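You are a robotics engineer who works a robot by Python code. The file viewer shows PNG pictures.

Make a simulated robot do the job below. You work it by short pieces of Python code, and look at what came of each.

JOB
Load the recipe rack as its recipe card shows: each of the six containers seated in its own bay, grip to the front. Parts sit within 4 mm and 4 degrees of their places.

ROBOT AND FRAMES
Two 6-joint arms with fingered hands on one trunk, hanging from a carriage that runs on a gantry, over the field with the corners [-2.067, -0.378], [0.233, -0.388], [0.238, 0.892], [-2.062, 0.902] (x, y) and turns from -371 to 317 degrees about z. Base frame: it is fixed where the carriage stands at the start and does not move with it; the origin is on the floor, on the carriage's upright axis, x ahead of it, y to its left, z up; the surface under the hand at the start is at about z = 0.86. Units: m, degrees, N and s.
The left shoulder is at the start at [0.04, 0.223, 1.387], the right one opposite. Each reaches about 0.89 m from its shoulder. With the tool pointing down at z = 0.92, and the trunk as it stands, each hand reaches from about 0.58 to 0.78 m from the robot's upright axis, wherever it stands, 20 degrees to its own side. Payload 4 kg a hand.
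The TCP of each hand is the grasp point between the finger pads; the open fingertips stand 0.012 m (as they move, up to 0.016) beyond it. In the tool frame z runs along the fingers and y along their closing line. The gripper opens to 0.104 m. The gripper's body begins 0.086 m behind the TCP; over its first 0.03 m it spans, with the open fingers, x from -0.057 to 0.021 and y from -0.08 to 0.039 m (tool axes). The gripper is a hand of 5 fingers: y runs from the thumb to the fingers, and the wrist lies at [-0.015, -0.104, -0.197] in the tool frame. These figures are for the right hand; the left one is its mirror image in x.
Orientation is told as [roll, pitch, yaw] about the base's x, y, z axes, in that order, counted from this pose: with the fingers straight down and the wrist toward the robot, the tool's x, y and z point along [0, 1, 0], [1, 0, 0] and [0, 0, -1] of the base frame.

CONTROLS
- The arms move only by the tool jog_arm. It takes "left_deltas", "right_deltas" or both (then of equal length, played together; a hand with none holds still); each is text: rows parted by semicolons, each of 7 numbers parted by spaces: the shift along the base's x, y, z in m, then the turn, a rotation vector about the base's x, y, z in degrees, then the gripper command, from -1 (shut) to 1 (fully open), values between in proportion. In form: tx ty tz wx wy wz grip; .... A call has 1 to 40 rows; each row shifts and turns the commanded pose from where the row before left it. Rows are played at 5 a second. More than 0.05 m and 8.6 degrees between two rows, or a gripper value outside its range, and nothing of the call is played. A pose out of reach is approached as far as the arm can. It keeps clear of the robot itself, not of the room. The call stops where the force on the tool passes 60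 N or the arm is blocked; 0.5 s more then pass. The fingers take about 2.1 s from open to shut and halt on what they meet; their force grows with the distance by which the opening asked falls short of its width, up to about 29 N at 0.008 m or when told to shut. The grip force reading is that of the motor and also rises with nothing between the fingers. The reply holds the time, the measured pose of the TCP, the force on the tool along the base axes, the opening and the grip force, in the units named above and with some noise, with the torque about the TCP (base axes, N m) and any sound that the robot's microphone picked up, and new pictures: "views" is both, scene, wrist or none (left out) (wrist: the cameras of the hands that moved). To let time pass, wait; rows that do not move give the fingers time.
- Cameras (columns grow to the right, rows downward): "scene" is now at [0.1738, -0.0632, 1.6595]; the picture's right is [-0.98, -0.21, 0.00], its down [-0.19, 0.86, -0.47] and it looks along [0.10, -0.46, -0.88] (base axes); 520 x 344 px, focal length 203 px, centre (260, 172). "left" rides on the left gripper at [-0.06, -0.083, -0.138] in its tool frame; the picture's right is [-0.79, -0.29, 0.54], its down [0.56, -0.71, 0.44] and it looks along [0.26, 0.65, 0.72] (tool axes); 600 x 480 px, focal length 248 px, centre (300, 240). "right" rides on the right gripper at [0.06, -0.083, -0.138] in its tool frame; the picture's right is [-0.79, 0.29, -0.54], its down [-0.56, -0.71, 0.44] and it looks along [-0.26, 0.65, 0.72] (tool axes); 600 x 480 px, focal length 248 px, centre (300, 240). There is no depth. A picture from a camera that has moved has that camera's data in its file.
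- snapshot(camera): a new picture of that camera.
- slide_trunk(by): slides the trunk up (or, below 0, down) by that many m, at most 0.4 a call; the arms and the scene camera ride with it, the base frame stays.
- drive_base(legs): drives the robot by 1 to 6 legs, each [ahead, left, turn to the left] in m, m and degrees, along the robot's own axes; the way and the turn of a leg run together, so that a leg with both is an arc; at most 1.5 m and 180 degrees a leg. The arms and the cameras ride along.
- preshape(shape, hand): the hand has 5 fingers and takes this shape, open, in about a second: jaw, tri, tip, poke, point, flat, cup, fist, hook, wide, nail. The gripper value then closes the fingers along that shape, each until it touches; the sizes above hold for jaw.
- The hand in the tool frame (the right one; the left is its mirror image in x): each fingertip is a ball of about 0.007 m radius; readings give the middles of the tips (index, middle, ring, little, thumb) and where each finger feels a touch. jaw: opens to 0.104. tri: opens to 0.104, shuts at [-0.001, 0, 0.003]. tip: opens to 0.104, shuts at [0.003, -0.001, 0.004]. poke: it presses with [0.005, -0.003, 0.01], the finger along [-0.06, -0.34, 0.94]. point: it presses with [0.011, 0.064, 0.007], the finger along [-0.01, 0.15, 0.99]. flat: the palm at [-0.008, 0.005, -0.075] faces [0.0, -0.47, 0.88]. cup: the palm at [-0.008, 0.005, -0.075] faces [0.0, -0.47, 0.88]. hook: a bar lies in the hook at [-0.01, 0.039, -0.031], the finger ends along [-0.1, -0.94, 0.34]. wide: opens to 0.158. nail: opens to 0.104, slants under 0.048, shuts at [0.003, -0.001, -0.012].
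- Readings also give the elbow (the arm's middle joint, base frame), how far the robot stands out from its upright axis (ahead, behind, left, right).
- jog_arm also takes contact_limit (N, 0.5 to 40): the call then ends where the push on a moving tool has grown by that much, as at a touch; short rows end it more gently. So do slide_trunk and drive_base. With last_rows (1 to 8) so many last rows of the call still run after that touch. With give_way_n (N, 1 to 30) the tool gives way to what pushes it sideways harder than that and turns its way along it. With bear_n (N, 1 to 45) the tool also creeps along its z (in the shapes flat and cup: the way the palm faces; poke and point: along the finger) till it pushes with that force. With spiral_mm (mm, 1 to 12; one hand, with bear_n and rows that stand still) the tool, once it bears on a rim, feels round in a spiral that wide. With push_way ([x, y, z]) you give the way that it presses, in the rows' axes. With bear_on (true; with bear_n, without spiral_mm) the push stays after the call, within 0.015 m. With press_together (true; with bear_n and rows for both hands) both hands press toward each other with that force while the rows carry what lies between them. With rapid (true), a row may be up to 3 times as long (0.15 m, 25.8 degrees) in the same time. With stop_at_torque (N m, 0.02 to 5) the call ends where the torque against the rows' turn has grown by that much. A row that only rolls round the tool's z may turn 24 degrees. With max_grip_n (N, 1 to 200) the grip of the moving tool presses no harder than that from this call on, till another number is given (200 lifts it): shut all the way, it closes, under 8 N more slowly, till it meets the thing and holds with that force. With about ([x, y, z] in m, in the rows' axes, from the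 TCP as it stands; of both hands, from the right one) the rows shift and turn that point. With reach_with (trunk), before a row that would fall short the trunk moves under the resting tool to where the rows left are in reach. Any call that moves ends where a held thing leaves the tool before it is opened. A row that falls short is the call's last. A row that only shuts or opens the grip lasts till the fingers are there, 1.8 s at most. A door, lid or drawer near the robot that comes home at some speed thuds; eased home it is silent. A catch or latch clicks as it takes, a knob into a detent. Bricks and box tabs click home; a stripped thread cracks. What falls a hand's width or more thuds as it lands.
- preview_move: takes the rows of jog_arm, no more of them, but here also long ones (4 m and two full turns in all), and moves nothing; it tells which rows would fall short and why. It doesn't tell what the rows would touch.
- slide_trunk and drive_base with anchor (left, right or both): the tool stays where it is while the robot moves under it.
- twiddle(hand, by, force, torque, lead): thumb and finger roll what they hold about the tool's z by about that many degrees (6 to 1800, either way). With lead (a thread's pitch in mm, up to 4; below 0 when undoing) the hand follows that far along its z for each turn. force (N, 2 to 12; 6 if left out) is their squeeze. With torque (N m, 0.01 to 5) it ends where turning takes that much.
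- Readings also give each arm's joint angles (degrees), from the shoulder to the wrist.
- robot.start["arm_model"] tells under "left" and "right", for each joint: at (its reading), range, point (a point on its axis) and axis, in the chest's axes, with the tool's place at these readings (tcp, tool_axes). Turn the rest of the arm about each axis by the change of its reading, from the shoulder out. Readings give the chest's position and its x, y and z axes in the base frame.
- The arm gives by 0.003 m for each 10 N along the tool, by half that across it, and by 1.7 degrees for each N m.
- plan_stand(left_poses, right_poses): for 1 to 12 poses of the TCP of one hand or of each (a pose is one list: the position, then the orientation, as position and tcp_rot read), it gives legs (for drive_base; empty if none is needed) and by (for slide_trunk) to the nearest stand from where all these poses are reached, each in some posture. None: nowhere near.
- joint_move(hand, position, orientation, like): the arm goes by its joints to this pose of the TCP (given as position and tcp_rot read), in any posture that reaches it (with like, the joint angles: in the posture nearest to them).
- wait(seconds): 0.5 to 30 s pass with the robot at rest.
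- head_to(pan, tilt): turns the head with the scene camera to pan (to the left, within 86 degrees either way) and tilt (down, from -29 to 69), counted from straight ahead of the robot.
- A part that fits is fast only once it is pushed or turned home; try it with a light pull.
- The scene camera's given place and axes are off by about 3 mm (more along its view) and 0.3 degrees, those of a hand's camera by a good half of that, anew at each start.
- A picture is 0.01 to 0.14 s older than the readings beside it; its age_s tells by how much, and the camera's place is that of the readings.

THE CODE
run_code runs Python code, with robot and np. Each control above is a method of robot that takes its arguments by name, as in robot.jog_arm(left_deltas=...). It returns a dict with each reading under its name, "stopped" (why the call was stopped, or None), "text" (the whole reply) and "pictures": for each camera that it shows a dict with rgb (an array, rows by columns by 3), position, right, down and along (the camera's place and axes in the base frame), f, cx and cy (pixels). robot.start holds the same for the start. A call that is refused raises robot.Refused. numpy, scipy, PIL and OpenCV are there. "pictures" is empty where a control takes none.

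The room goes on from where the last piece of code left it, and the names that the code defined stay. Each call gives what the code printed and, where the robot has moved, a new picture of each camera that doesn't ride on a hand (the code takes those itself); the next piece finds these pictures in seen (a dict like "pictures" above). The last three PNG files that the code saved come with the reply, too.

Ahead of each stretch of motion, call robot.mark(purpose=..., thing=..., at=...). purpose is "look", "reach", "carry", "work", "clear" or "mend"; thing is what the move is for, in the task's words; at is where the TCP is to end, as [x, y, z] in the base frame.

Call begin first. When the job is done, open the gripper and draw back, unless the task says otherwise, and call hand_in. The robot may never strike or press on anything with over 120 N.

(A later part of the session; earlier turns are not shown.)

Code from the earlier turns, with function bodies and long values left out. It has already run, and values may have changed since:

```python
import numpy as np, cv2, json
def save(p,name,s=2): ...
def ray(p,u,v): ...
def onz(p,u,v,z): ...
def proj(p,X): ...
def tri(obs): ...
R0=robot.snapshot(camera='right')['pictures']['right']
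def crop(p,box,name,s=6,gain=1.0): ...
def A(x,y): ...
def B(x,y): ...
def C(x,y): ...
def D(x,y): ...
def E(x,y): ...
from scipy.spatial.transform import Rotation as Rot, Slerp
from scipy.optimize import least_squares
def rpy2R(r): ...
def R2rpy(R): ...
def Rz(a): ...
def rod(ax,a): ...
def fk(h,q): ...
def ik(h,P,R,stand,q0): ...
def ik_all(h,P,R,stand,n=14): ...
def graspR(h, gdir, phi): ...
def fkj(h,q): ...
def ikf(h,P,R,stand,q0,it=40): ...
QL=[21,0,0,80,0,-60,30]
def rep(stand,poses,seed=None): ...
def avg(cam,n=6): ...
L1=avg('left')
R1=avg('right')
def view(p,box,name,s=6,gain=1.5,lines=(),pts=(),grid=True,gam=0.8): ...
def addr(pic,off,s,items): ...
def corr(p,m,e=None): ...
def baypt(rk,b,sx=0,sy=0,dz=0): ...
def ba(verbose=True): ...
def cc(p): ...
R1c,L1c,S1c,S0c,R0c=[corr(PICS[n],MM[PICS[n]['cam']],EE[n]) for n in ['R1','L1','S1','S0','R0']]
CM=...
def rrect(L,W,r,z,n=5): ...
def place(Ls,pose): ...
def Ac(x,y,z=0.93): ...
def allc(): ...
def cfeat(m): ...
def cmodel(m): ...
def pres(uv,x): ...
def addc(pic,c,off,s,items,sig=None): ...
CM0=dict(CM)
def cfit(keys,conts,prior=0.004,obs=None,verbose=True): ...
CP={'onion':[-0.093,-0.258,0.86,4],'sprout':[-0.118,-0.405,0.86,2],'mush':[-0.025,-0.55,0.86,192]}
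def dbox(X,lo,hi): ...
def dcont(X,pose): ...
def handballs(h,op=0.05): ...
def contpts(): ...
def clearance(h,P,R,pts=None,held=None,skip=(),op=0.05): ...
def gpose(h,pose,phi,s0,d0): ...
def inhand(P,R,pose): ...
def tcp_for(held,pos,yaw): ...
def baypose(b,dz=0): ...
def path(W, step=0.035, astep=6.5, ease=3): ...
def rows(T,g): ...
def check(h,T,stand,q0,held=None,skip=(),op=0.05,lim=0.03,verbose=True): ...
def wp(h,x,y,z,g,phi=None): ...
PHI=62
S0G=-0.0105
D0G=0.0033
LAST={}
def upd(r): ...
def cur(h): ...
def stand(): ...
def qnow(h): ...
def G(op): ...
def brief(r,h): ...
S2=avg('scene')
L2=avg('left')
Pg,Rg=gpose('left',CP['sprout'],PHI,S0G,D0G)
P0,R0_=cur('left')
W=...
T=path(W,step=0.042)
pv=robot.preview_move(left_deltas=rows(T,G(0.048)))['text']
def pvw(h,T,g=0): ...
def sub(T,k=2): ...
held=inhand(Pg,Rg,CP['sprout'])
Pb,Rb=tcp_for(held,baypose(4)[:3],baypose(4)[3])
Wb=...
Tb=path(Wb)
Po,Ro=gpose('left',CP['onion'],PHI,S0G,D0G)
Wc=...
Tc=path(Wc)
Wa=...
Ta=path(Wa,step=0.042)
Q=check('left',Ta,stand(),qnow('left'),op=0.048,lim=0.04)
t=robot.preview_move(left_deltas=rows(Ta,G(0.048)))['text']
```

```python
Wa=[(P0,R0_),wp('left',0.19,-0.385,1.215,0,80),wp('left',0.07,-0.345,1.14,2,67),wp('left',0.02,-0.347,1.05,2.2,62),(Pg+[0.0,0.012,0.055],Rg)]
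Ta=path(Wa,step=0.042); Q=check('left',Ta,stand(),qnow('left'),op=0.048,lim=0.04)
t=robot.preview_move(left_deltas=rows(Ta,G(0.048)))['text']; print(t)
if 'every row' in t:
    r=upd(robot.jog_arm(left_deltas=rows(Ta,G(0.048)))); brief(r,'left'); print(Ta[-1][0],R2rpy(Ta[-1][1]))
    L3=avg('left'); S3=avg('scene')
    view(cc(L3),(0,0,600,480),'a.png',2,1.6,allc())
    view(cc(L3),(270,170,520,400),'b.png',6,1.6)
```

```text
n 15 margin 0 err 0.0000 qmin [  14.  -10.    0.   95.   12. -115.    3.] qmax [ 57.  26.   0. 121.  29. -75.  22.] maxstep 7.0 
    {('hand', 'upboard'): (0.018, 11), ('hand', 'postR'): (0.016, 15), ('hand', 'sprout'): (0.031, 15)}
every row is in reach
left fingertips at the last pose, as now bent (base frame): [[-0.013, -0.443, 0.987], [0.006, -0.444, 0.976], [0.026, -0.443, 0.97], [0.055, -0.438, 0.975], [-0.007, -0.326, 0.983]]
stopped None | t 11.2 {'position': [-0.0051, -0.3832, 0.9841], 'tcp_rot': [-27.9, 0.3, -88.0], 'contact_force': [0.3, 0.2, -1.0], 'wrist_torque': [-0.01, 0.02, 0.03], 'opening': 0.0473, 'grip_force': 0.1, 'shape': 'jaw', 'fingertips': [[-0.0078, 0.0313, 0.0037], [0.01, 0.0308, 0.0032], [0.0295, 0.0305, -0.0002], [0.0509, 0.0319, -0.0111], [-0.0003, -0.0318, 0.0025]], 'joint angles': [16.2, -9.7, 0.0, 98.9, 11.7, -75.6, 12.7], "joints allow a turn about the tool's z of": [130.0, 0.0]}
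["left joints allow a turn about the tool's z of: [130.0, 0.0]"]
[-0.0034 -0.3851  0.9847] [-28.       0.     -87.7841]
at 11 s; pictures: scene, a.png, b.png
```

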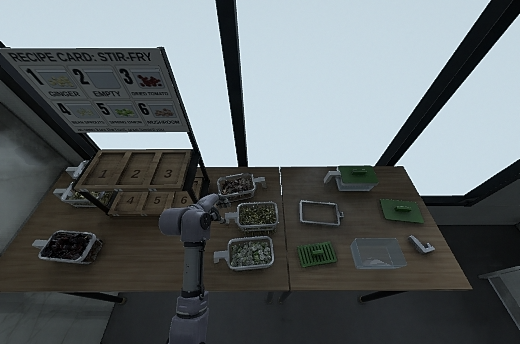

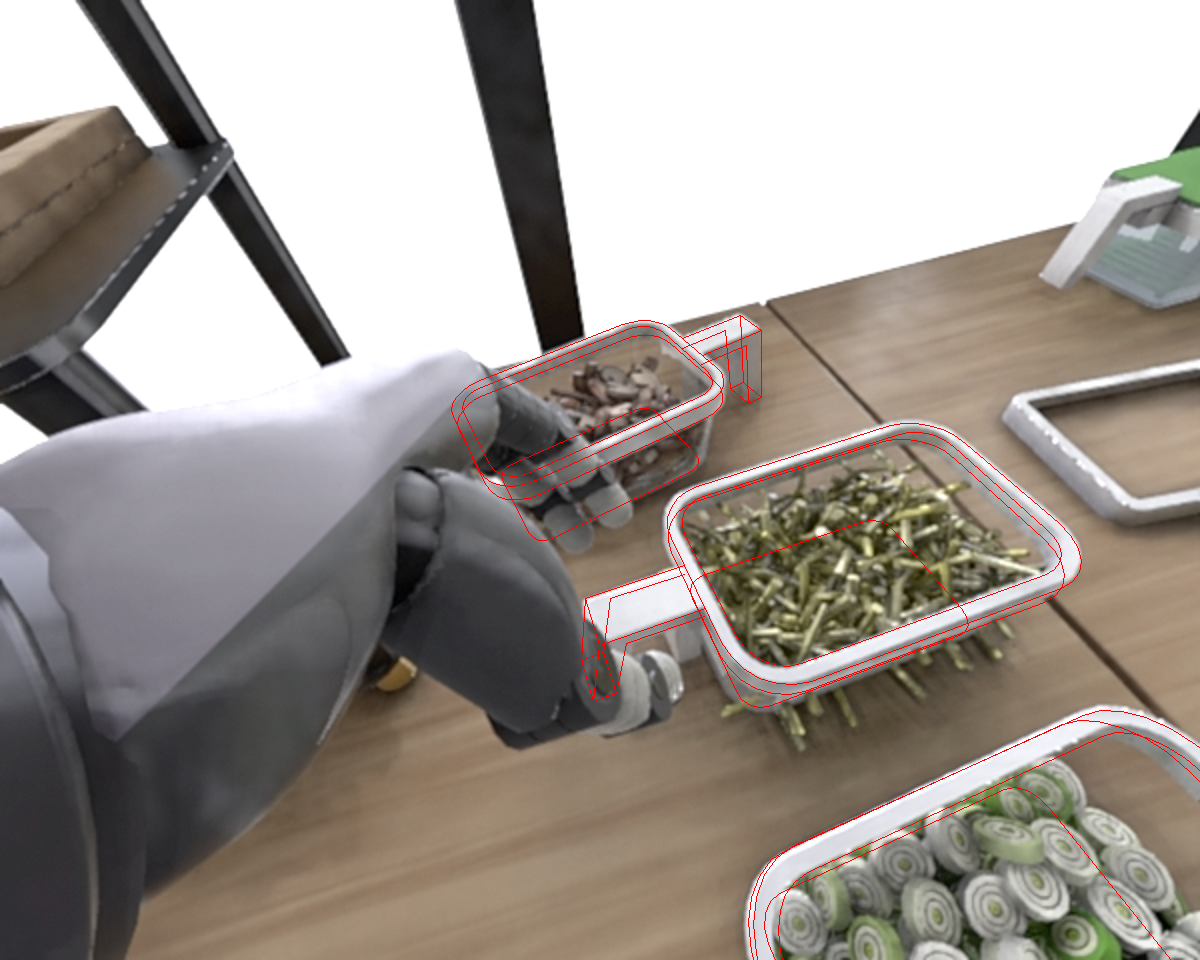

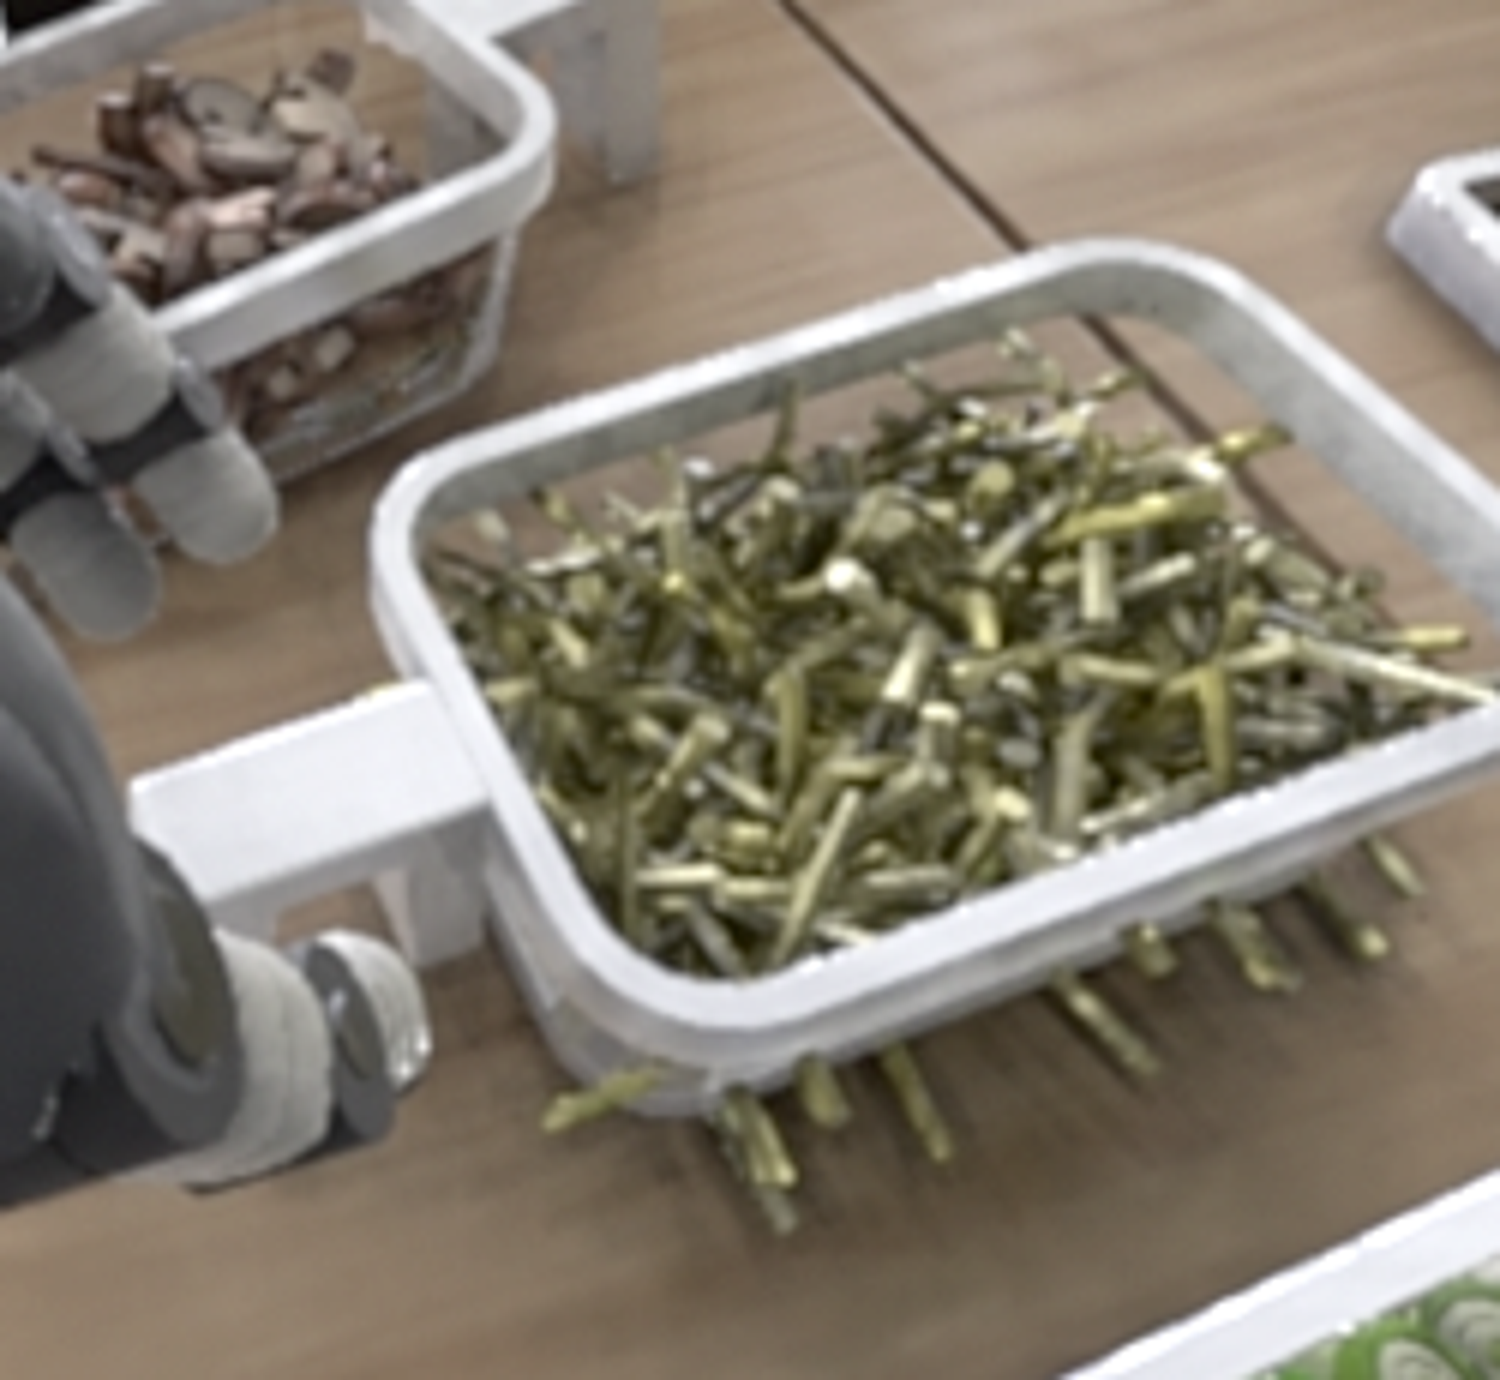

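```python
from scipy.ndimage import map_coordinates, gaussian_filter
CM.setdefault('dh',-0.001); CM0['dh']=-0.001
def pose6(p): return list(p)+[0,0] if len(p)==4 else list(p)
def poseR(p): p=pose6(p); return Rot.from_euler('ZYX',p[3:6],degrees=True).as_matrix()
def esamples(m,ns=1):
    # points, tangent, outward direction (bright side is the opposite), kind
    out=[]
    def ring(L,W,r,z,sgn,kind):
        for ax,s in [(0,1),(0,-1),(1,1),(1,-1)]:
            half=(W if ax==0 else L)/2-r
            for t in np.linspace(-half,half,7 if ax==0 else 13):
                X=np.zeros(3);n=np.zeros(3);X[ax]=s*(L if ax==0 else W)/2;X[1-ax]=t;X[2]=z;n[ax]=s*sgn
                out.append((X,n,kind if not(ax==0 and s==1 and abs(t)<0.016 and kind!='it') else 'x'))
        for cx,cy,a0 in [(1,1,0),(-1,1,90),(-1,-1,180),(1,-1,270)]:
            for a in np.radians([a0+22,a0+45,a0+68]):
                n=np.array([np.cos(a),np.sin(a),0]); out.append((np.array([cx*(L/2-r),cy*(W/2-r),z])+r*n,n*sgn,kind))
    ring(m['L'],m['W'],m['r'],m['H'],1,'ot'); ring(m['L']-2*m['rw'],m['W']-2*m['rw'],m['r']-m['rw'],m['H'],-1,'it')
    ring(m['L'],m['W'],m['r'],m['H']-m['rt'],1,'ob'); ring(m['L']-2*m['rw'],m['W']-2*m['rw'],m['r']-m['rw'],m['H']-m['rt'],-1,'ib')
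    a=m['L']/2;H=m['H']+m['dh']
    for s in (1,-1):
        for t in np.linspace(0.12,0.95,8):
            out.append((np.array([a+t*m['hl'],s*m['hw']/2,H]),np.array([0,s,0.]),'ot'))
            if 0.35<t<0.7: out.append((np.array([a+t*m['hl'],s*m['hw']/2,H-m['ht']]),np.array([0,s,0.]),'hb'))
    for t in np.linspace(-0.35,0.35,5): out.append((np.array([a+m['hl'],t*m['hw'],H]),np.array([1,0,0.]),'ot'))
    return np.array([o[0] for o in out]),np.array([o[1] for o in out]),np.array([o[2] for o in out])
def handmask(h,op='mid'):
    poly=[(0,228),(100,200),(210,165),(245,175),(285,205),(322,250),(318,285),(298,290),(312,320),(345,325),(350,360),(300,376),(255,380),(190,322),(140,400),(75,450),(65,480),(0,480)]
    if op=='shut': poly=[(0,228),(100,200),(210,165),(245,175),(290,205),(328,255),(330,300),(335,335),(300,360),(255,372),(190,322),(140,400),(75,450),(65,480),(0,480)]
    M=np.zeros((480,600),np.uint8); cv2.fillPoly(M,[np.array(poly,np.int32)],1)
    return M if h=='left' else M[:,::-1]
def findedges(p,pose,rng=2.5,mask=None,kinds=('ot','it','ob','hb'),thr=6):
    X,N,K=esamples(CM); R=poseR(pose); Xw=X@R.T+pose[:3]; Nw=N@R.T; up=R[:,2]
    V=p['position']-Xw; V/=np.linalg.norm(V,axis=1)[:,None]; face=(V*Nw).sum(1)
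    ok=np.where(np.isin(K,['ot','it']),face<0.03,face>0.1)&np.isin(K,kinds)
    Tn=np.cross(up,Nw); uv=proj(p,Xw); t=proj(p,Xw+Tn*1e-3)-uv; t/=np.linalg.norm(t,axis=1)[:,None]; n=np.c_[-t[:,1],t[:,0]]
    ref=np.where(np.isin(K,['ot','it'])[:,None],Nw,-up[None]); sg=np.sign(((proj(p,Xw+ref*1e-3)-uv)*n).sum(1)); n*=sg[:,None]
    im=gaussian_filter(p['rgb'][:,:,2].astype(float),0.5); Hh,Ww=im.shape; s=np.arange(-rng-0.5,rng+0.51,0.125); out=[]
    for i in np.where(ok)[0]:
        u,v=uv[i]
        if not(4<u<Ww-4 and 4<v<Hh-4) or (Xw[i]-p['position'])@p['along']<0.02: continue
        if mask is not None and mask[int(v),int(u)]: continue
        pr=np.mean([map_coordinates(im,[v+s*n[i,1]+k*t[i,1]-.5,u+s*n[i,0]+k*t[i,0]-.5],order=1) for k in(-1.5,-.75,0,.75,1.5)],0)
        g=(pr[:-8]-pr[8:]); ss=s[4:-4]; j=(g*np.exp(-0.5*(ss/(1.5*rng))**2)).argmax()
        if g[j]<thr or j in(0,len(g)-1): continue
        w=np.clip(g-0.6*g[j],0,None)*(np.abs(ss-ss[j])<1.0); d=(w*ss).sum()/w.sum()
        out.append((i,uv[i]+d*n[i],n[i]))
    return out
def efit(views,keys=(),free=(0,1,3),rngs=(3,2,1.5),verbose=True,prior=0.003,kinds=('ot','it','ob','hb'),ppri=None):
    # views: list of (picture, container, mask)
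    conts=sorted({v[1] for v in views}); keys=list(keys); free=list(free); base={c:np.array(pose6(CP[c]),float) for c in conts}; start={c:base[c].copy() for c in conts}
    for rng in rngs:
        Ed=[findedges(p,base[c],rng if p['cam']!='scene' else min(rng,1.5),mk,kinds) for p,c,mk in views]
        def un(x):
            m=dict(CM); m.update(zip(keys,x)); ps={}
            for i,c in enumerate(conts):
                ps[c]=base[c].copy(); ps[c][free]=x[len(keys)+i*len(free):len(keys)+(i+1)*len(free)]
            return m,ps
        def f(x):
            m,ps=un(x); X=esamples(m)[0]; r=[]
            for (p,c,mk),e in zip(views,Ed):
                if not e: continue
                uv=proj(p,X[[k[0] for k in e]]@poseR(ps[c]).T+ps[c][:3]); r.append(((uv-np.array([k[1] for k in e]))*np.array([k[2] for k in e])).sum(1)/(0.35 if p['cam']!='scene' else 0.6))
            r.append([(m[k]-CM0[k])/prior for k in keys])
            if ppri is not None:
                for c in conts: r.append((ps[c]-start[c])/np.array(ppri))
            return np.concatenate(r)
        s=least_squares(f,np.r_[[CM[k] for k in keys],np.concatenate([base[c][free] for c in conts])],x_scale='jac',loss='soft_l1'); m,base=un(s.x); CM.update(m)
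    sd=np.sqrt(np.diag(np.linalg.pinv(s.jac.T@s.jac)))
    if verbose:
        if keys: print({k:round(float(CM[k]),4) for k in keys})
        print({c:np.round(base[c],4).tolist() for c in conts},'n',[len(e) for e in Ed],'med %.2f'%np.median(np.abs(s.fun)),'sd',sd[len(keys):][:6])
    return base,Ed
L3c=cc(L3); S2c=cc(S2); S3c=cc(S3); HML=handmask('left')
V=[(L3c,c,HML) for c in ['sprout','onion','mush']]+[(p,c,None) for c in ['sprout','onion','mush'] for p in (R1c,S1c,S2c)]
ps,Ed=efit(V,keys=['L','W','r','H','rt','rw','hl','hw','ht','dh'])
for c in ps: CP[c]=list(ps[c][:4])
ps,Ed=efit([(L3c,'sprout',HML)])
view(L3c,(270,190,550,400),'a.png',5,1.6,allc())
view(L1c,(140,20,420,210),'b.png',4,2.2)
view(S3c,(20,140,130,275),'c.png',9,1.6)
```

```text
{'L': 0.1624, 'W': 0.1034, 'r': 0.0242, 'H': 0.0743, 'rt': 0.0152, 'rw': 0.0064, 'hl': 0.0463, 'hw': 0.0215, 'ht': 0.001, 'dh': 0.0009}
{'mush': [-0.0271, -0.5478, 0.86, 192.6304, 0.0, 0.0], 'onion': [-0.0955, -0.2563, 0.86, 4.6314, 0.0, 0.0], 'sprout': [-0.1207, -0.4025, 0.86, 2.8991, 0.0, 0.0]} n [79, 34, 43, 87, 78, 77, 74, 81, 83, 85, 83, 80] med 0.44 sd [0.0002 0.0002 0.1774 0.0001 0.0001 0.0546]
{'sprout': [-0.1206, -0.4025, 0.86, 2.8781, 0.0, 0.0]} n [79] med 0.64 sd [0.0001 0.0001 0.0594]
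at 11 s; pictures: a.png, b.png, c.png
```

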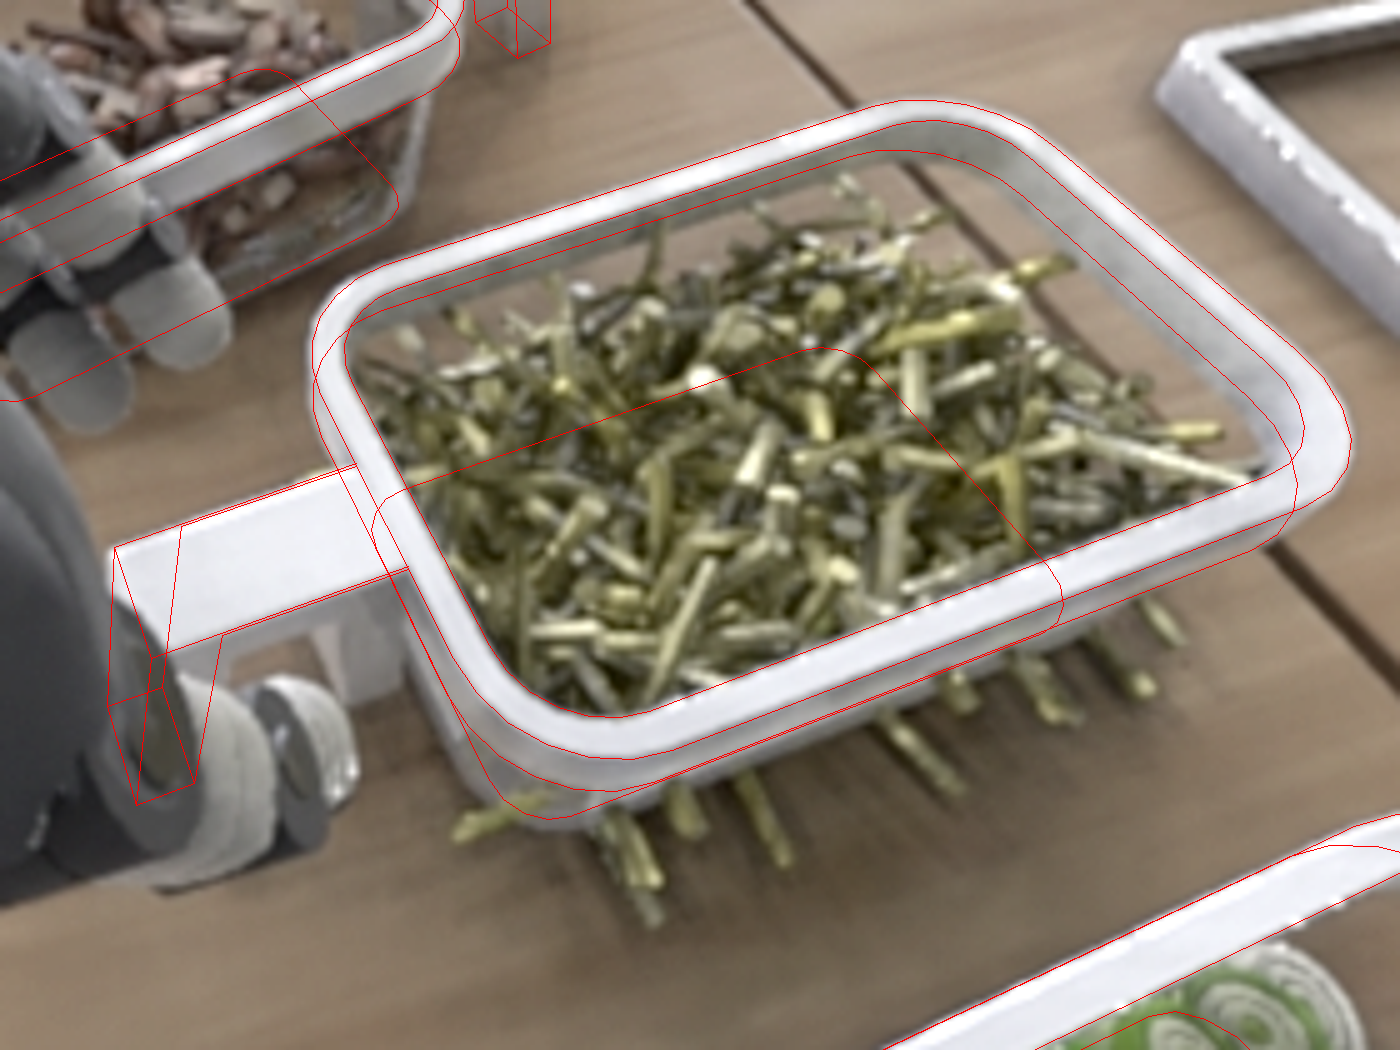

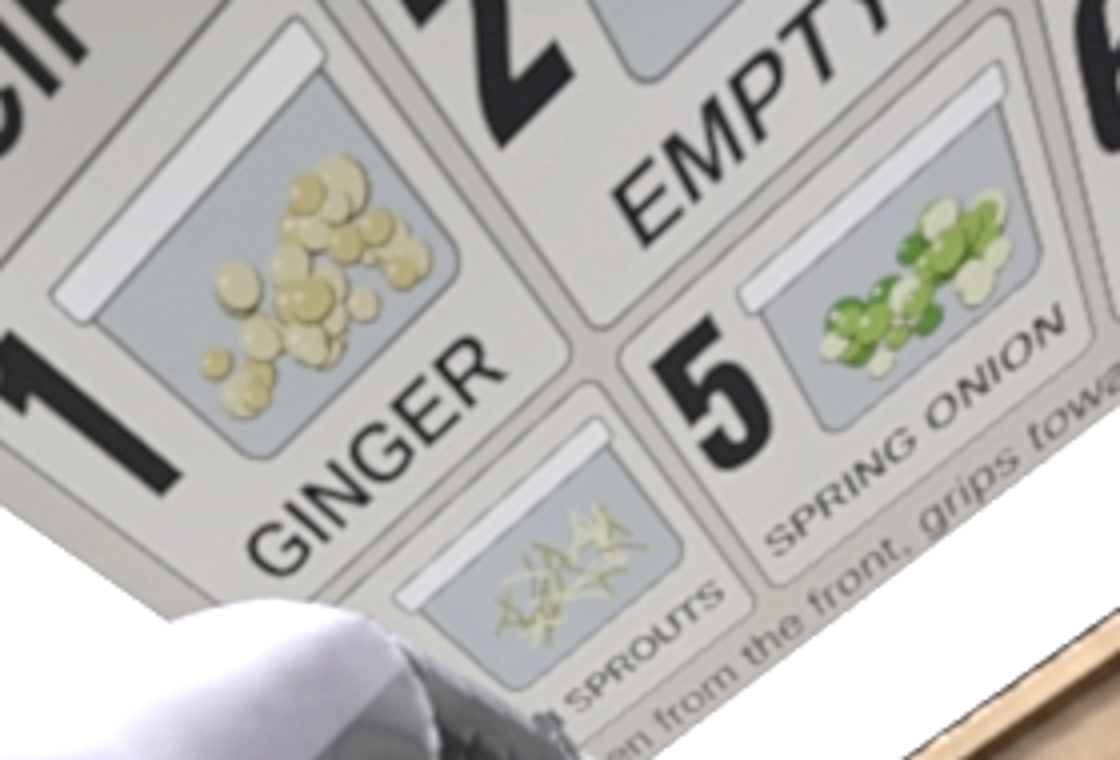

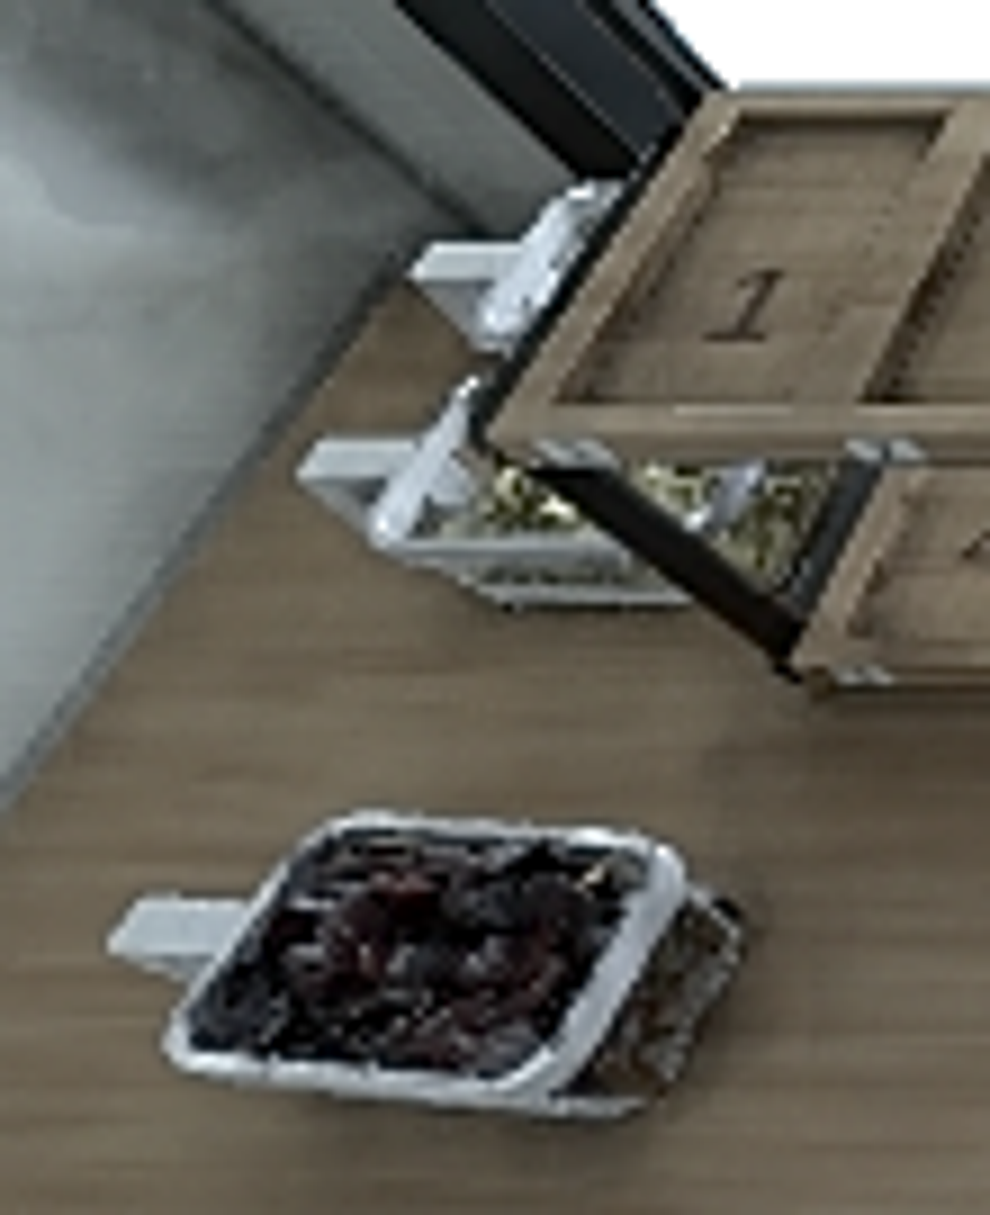

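```python
CM['ht']=0.009; CM['dh']=-0.001
view(L3c,(280,270,370,360),'a.png',14,1.25,gam=1.6)
view(L3c,(325,148,395,218),'b.png',16,1.4,gam=1.3)
view(L3c,(325,148,395,218),'c.png',16,1.4,allc(),gam=1.3)
```

```text
at 11 s; pictures: a.png, b.png, c.png
```

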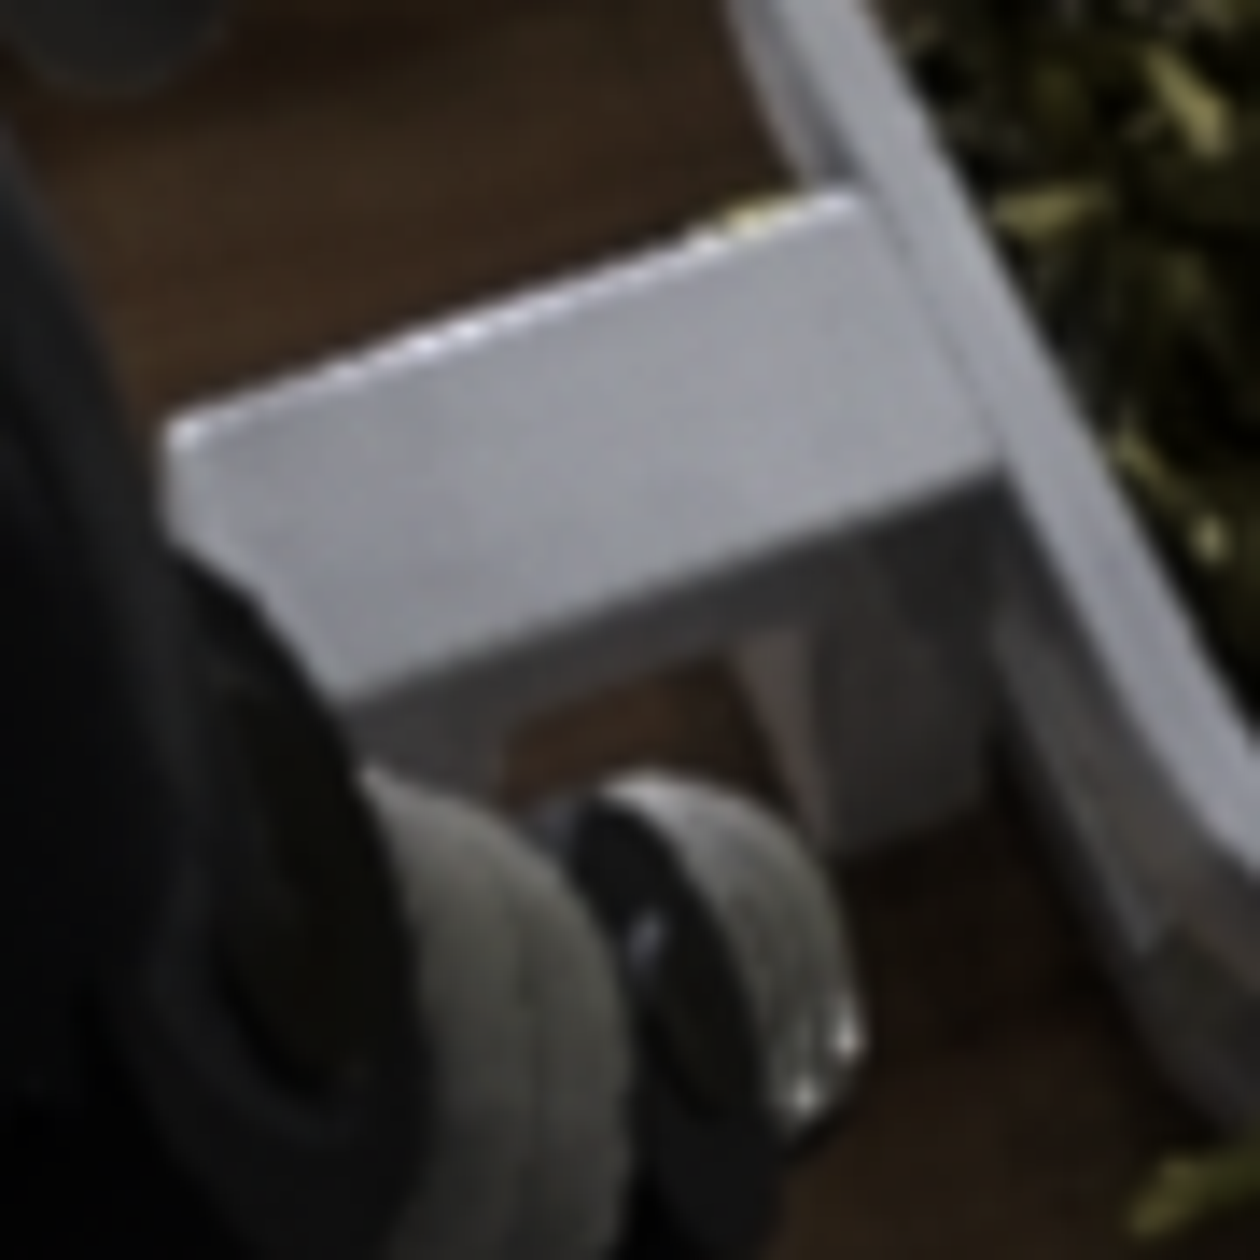

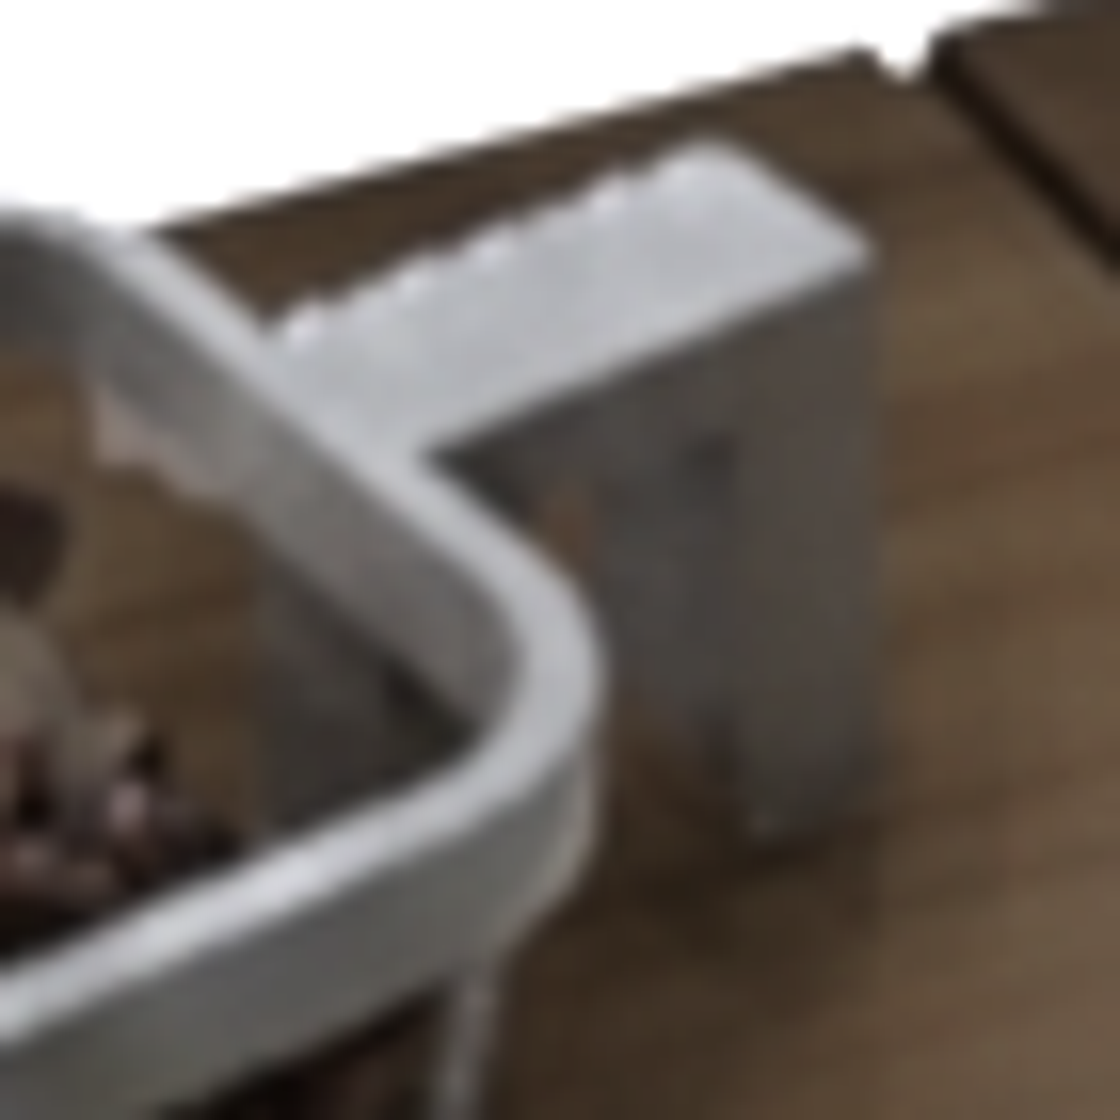

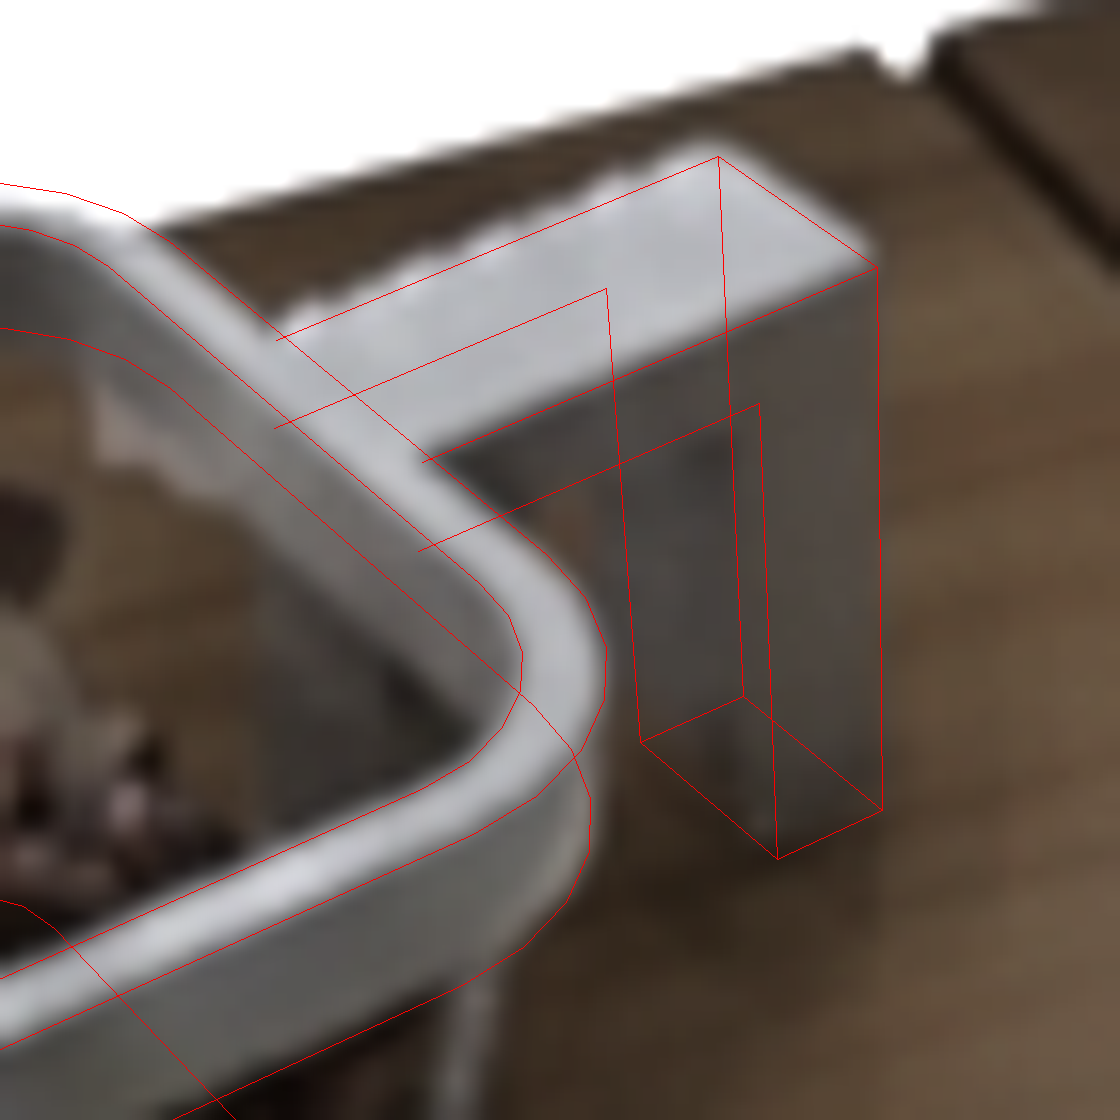

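```python
CM.update(dh=0.0,ht=0.0115,pt=0.0148,hw=0.022,hl=0.0465,pb=0.009,sl=0.011,bl=0.142,bw=0.084); CM0.update(CM)
KIN=('ot','it','ob')
ps,Ed=efit(V,keys=['L','W','r','H','rt','rw','hl','hw'],kinds=KIN)
for c in ps: CP[c]=list(ps[c][:4])
CM0.update(CM)
def camM(p): return np.stack([p['right'],p['down'],p['along']],1)
P,R=cur('left'); print('mount',R.T@(L3['position']-P),'\n',(R.T@camM(L3)).T)
for p,Pp,rp in [(L1,[0.441,-0.4031,1.3083],[-0.1,-0.1,-90.7]),(L2,[0.2956,-0.4052,1.3082],[0,0,-90.6])]:
    Rr=rpy2R(rp); print(Rr.T@(p['position']-Pp),(Rr.T@camM(p)).T.ravel())
for p,Pp,rp in [(R0,[0.3172,-0.4258,1.4727],[0,0,0.1]),(R1,[-0.4067,-0.1168,1.4719],[-0.1,0,-90.6])]:
    Rr=rpy2R(rp); print(Rr.T@(p['position']-Pp),(Rr.T@camM(p)).T.ravel())
tips=np.array(LAST['left_fingertips'])@R.T+P
def circ(p,X,r):
    return X+r*np.array([np.cos(a)*p['right']+np.sin(a)*p['down'] for a in np.linspace(0,2*np.pi,25)])
view(L3c,(260,225,370,365),'a.png',9,1.5,allc()+[(circ(L3c,t,0.007),(0,255,0)) for t in tips])
```

```text
{'L': 0.1625, 'W': 0.1035, 'r': 0.0242, 'H': 0.0743, 'rt': 0.0152, 'rw': 0.0064, 'hl': 0.0468, 'hw': 0.0226}
{'mush': [-0.0272, -0.5479, 0.86, 192.8427, 0.0, 0.0], 'onion': [-0.0955, -0.2563, 0.86, 4.6586, 0.0, 0.0], 'sprout': [-0.1207, -0.4025, 0.86, 2.9434, 0.0, 0.0]} n [76, 34, 41, 84, 75, 74, 70, 78, 80, 82, 79, 77] med 0.42 sd [0.0002 0.0002 0.161  0.0001 0.0001 0.0557]
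mount [-0.0593 -0.0839 -0.1384] 
 [[-0.789  -0.2869  0.5433]
 [ 0.5578 -0.705   0.438 ]
 [ 0.2573  0.6486  0.7163]]
[-0.062  -0.0836 -0.137 ] [-0.7882 -0.2894  0.5431  0.5585 -0.707   0.4339  0.2584  0.6454  0.7189]
[-0.0617 -0.0847 -0.1383] [-0.7895 -0.2878  0.542   0.5571 -0.7065  0.4363  0.2573  0.6465  0.7182]
[ 0.0603 -0.0841 -0.1371] [-0.7897  0.2875 -0.5418 -0.5568 -0.7069  0.4363 -0.2576  0.6463  0.7184]
[ 0.0609 -0.0833 -0.1392] [-0.7906  0.2866 -0.5411 -0.5551 -0.7085  0.4359 -0.2585  0.6449  0.7192]
at 11 s; pictures: a.png
```

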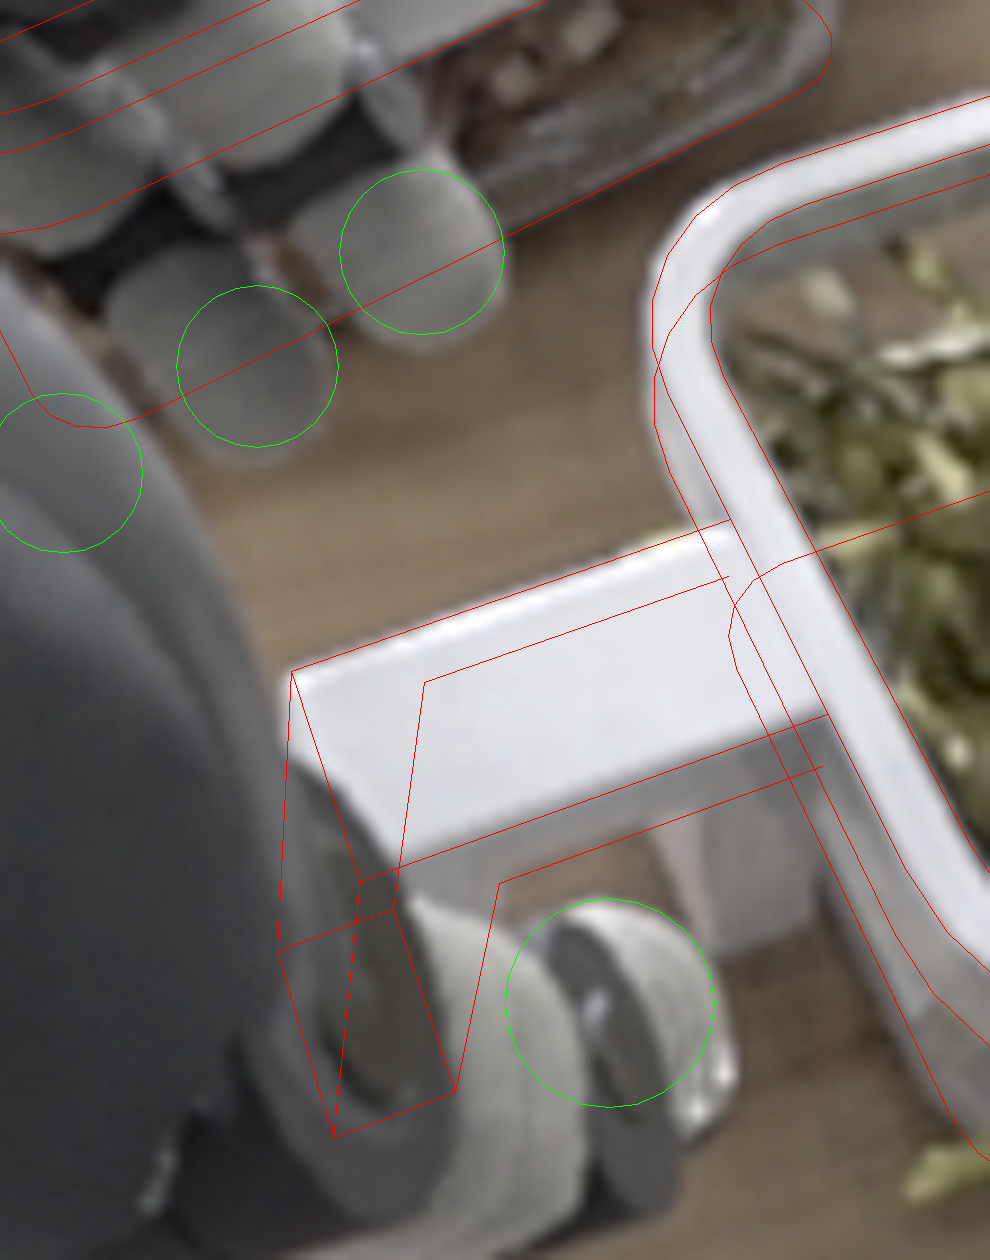

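```python
def orth(M): u,s,vt=np.linalg.svd(M); return u@vt
ML=orth(np.array([[-0.7893,-0.2877,0.5423],[0.5571,-0.7068,0.4361],[0.2578,0.6463,0.7182]]).T)
MR=orth(np.array([[-0.7893,0.2877,-0.5423],[-0.5571,-0.7068,0.4361],[-0.2578,0.6463,0.7182]]).T)
MOUNT={'left':(np.array([-0.0604,-0.0835,-0.138]),ML),'right':(np.array([0.0604,-0.0835,-0.138]),MR)}
def tcp_of(p):
    o,M=MOUNT[p['cam']]; R=camM(p)@M.T; R=orth(R); return p['position']-R@o,R
def now(h):
    p=robot.snapshot(camera=h)['pictures'][h]; p['cam']=h; return tcp_of(p)
def jog(h,T,g,extra='',**kw):
    s=rows(T,g)+extra
    r=upd(robot.jog_arm(**{h+'_deltas':s},**kw)); brief(r,h)
    P,R=now(h); print('  at',P,R2rpy(R),'off',P-T[-1][0],Rot.from_matrix(R@T[-1][1].T).as_rotvec(degrees=True)); return r
S0G=-0.0125;D0G=0.0048
Pg,Rg=gpose('left',CP['sprout'],PHI,S0G,D0G); P0,R0_=now('left'); print(P0,Pg)
T=path([(P0,R0_),(Pg+[0,0.001,0.022],Rg),(Pg,Rg)],step=0.02,ease=1)
r=jog('left',T,G(0.048),contact_limit=8)
L4=avg('left'); L4c=cc(L4)
ps,Ed=efit([(L4c,'sprout',HML)],kinds=KIN); ps,Ed=efit([(L4c,'sprout',HML)],kinds=KIN,free=(0,1,2,3))
P,R=tcp_of(L4); tips=np.array(LAST['left_fingertips'])@R.T+P
view(L4c,(250,170,600,420),'a.png',4,1.5,allc()+[(circ(L4c,t,0.007),(0,255,0)) for t in tips])
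```

```text
[-0.0038 -0.3832  0.9842] [-0.0053 -0.3965  0.9295]
stopped None | t 13.8 {'position': [-0.0054, -0.3981, 0.9303], 'tcp_rot': [-27.9, -0.2, -86.9], 'contact_force': [0.0, 0.4, -0.7], 'wrist_torque': [0.01, -0.02, 0.03], 'opening': 0.0473, 'grip_force': 0.0, 'shape': 'jaw', 'fingertips': [[-0.0078, 0.0313, 0.0037], [0.01, 0.0308, 0.0032], [0.0295, 0.0305, -0.0002], [0.0509, 0.0319, -0.0111], [-0.0003, -0.0318, 0.0025]], 'joint angles': [16.5, -8.7, 0.0, 88.2, 13.0, -64.5, 11.2], "joints allow a turn about the tool's z of": [100.0, 0.0]}
["left joints allow a turn about the tool's z of: [100.0, 0.0]"]
  at [-0.005  -0.3985  0.9298] [-27.7519  -0.278  -87.0721] off [ 0.0003 -0.0019  0.0003] [-0.265  -0.262  -0.0148]
{'sprout': [-0.1201, -0.4005, 0.86, 2.8212, 0.0, 0.0]} n [68] med 1.00 sd [0.0001 0.     0.0734]
{'sprout': [-0.1204, -0.4007, 0.8593, 2.7805, 0.0, 0.0]} n [68] med 0.48 sd [0.0001 0.0001 0.0001 0.0595]
at 14 s; pictures: scene, a.png
```

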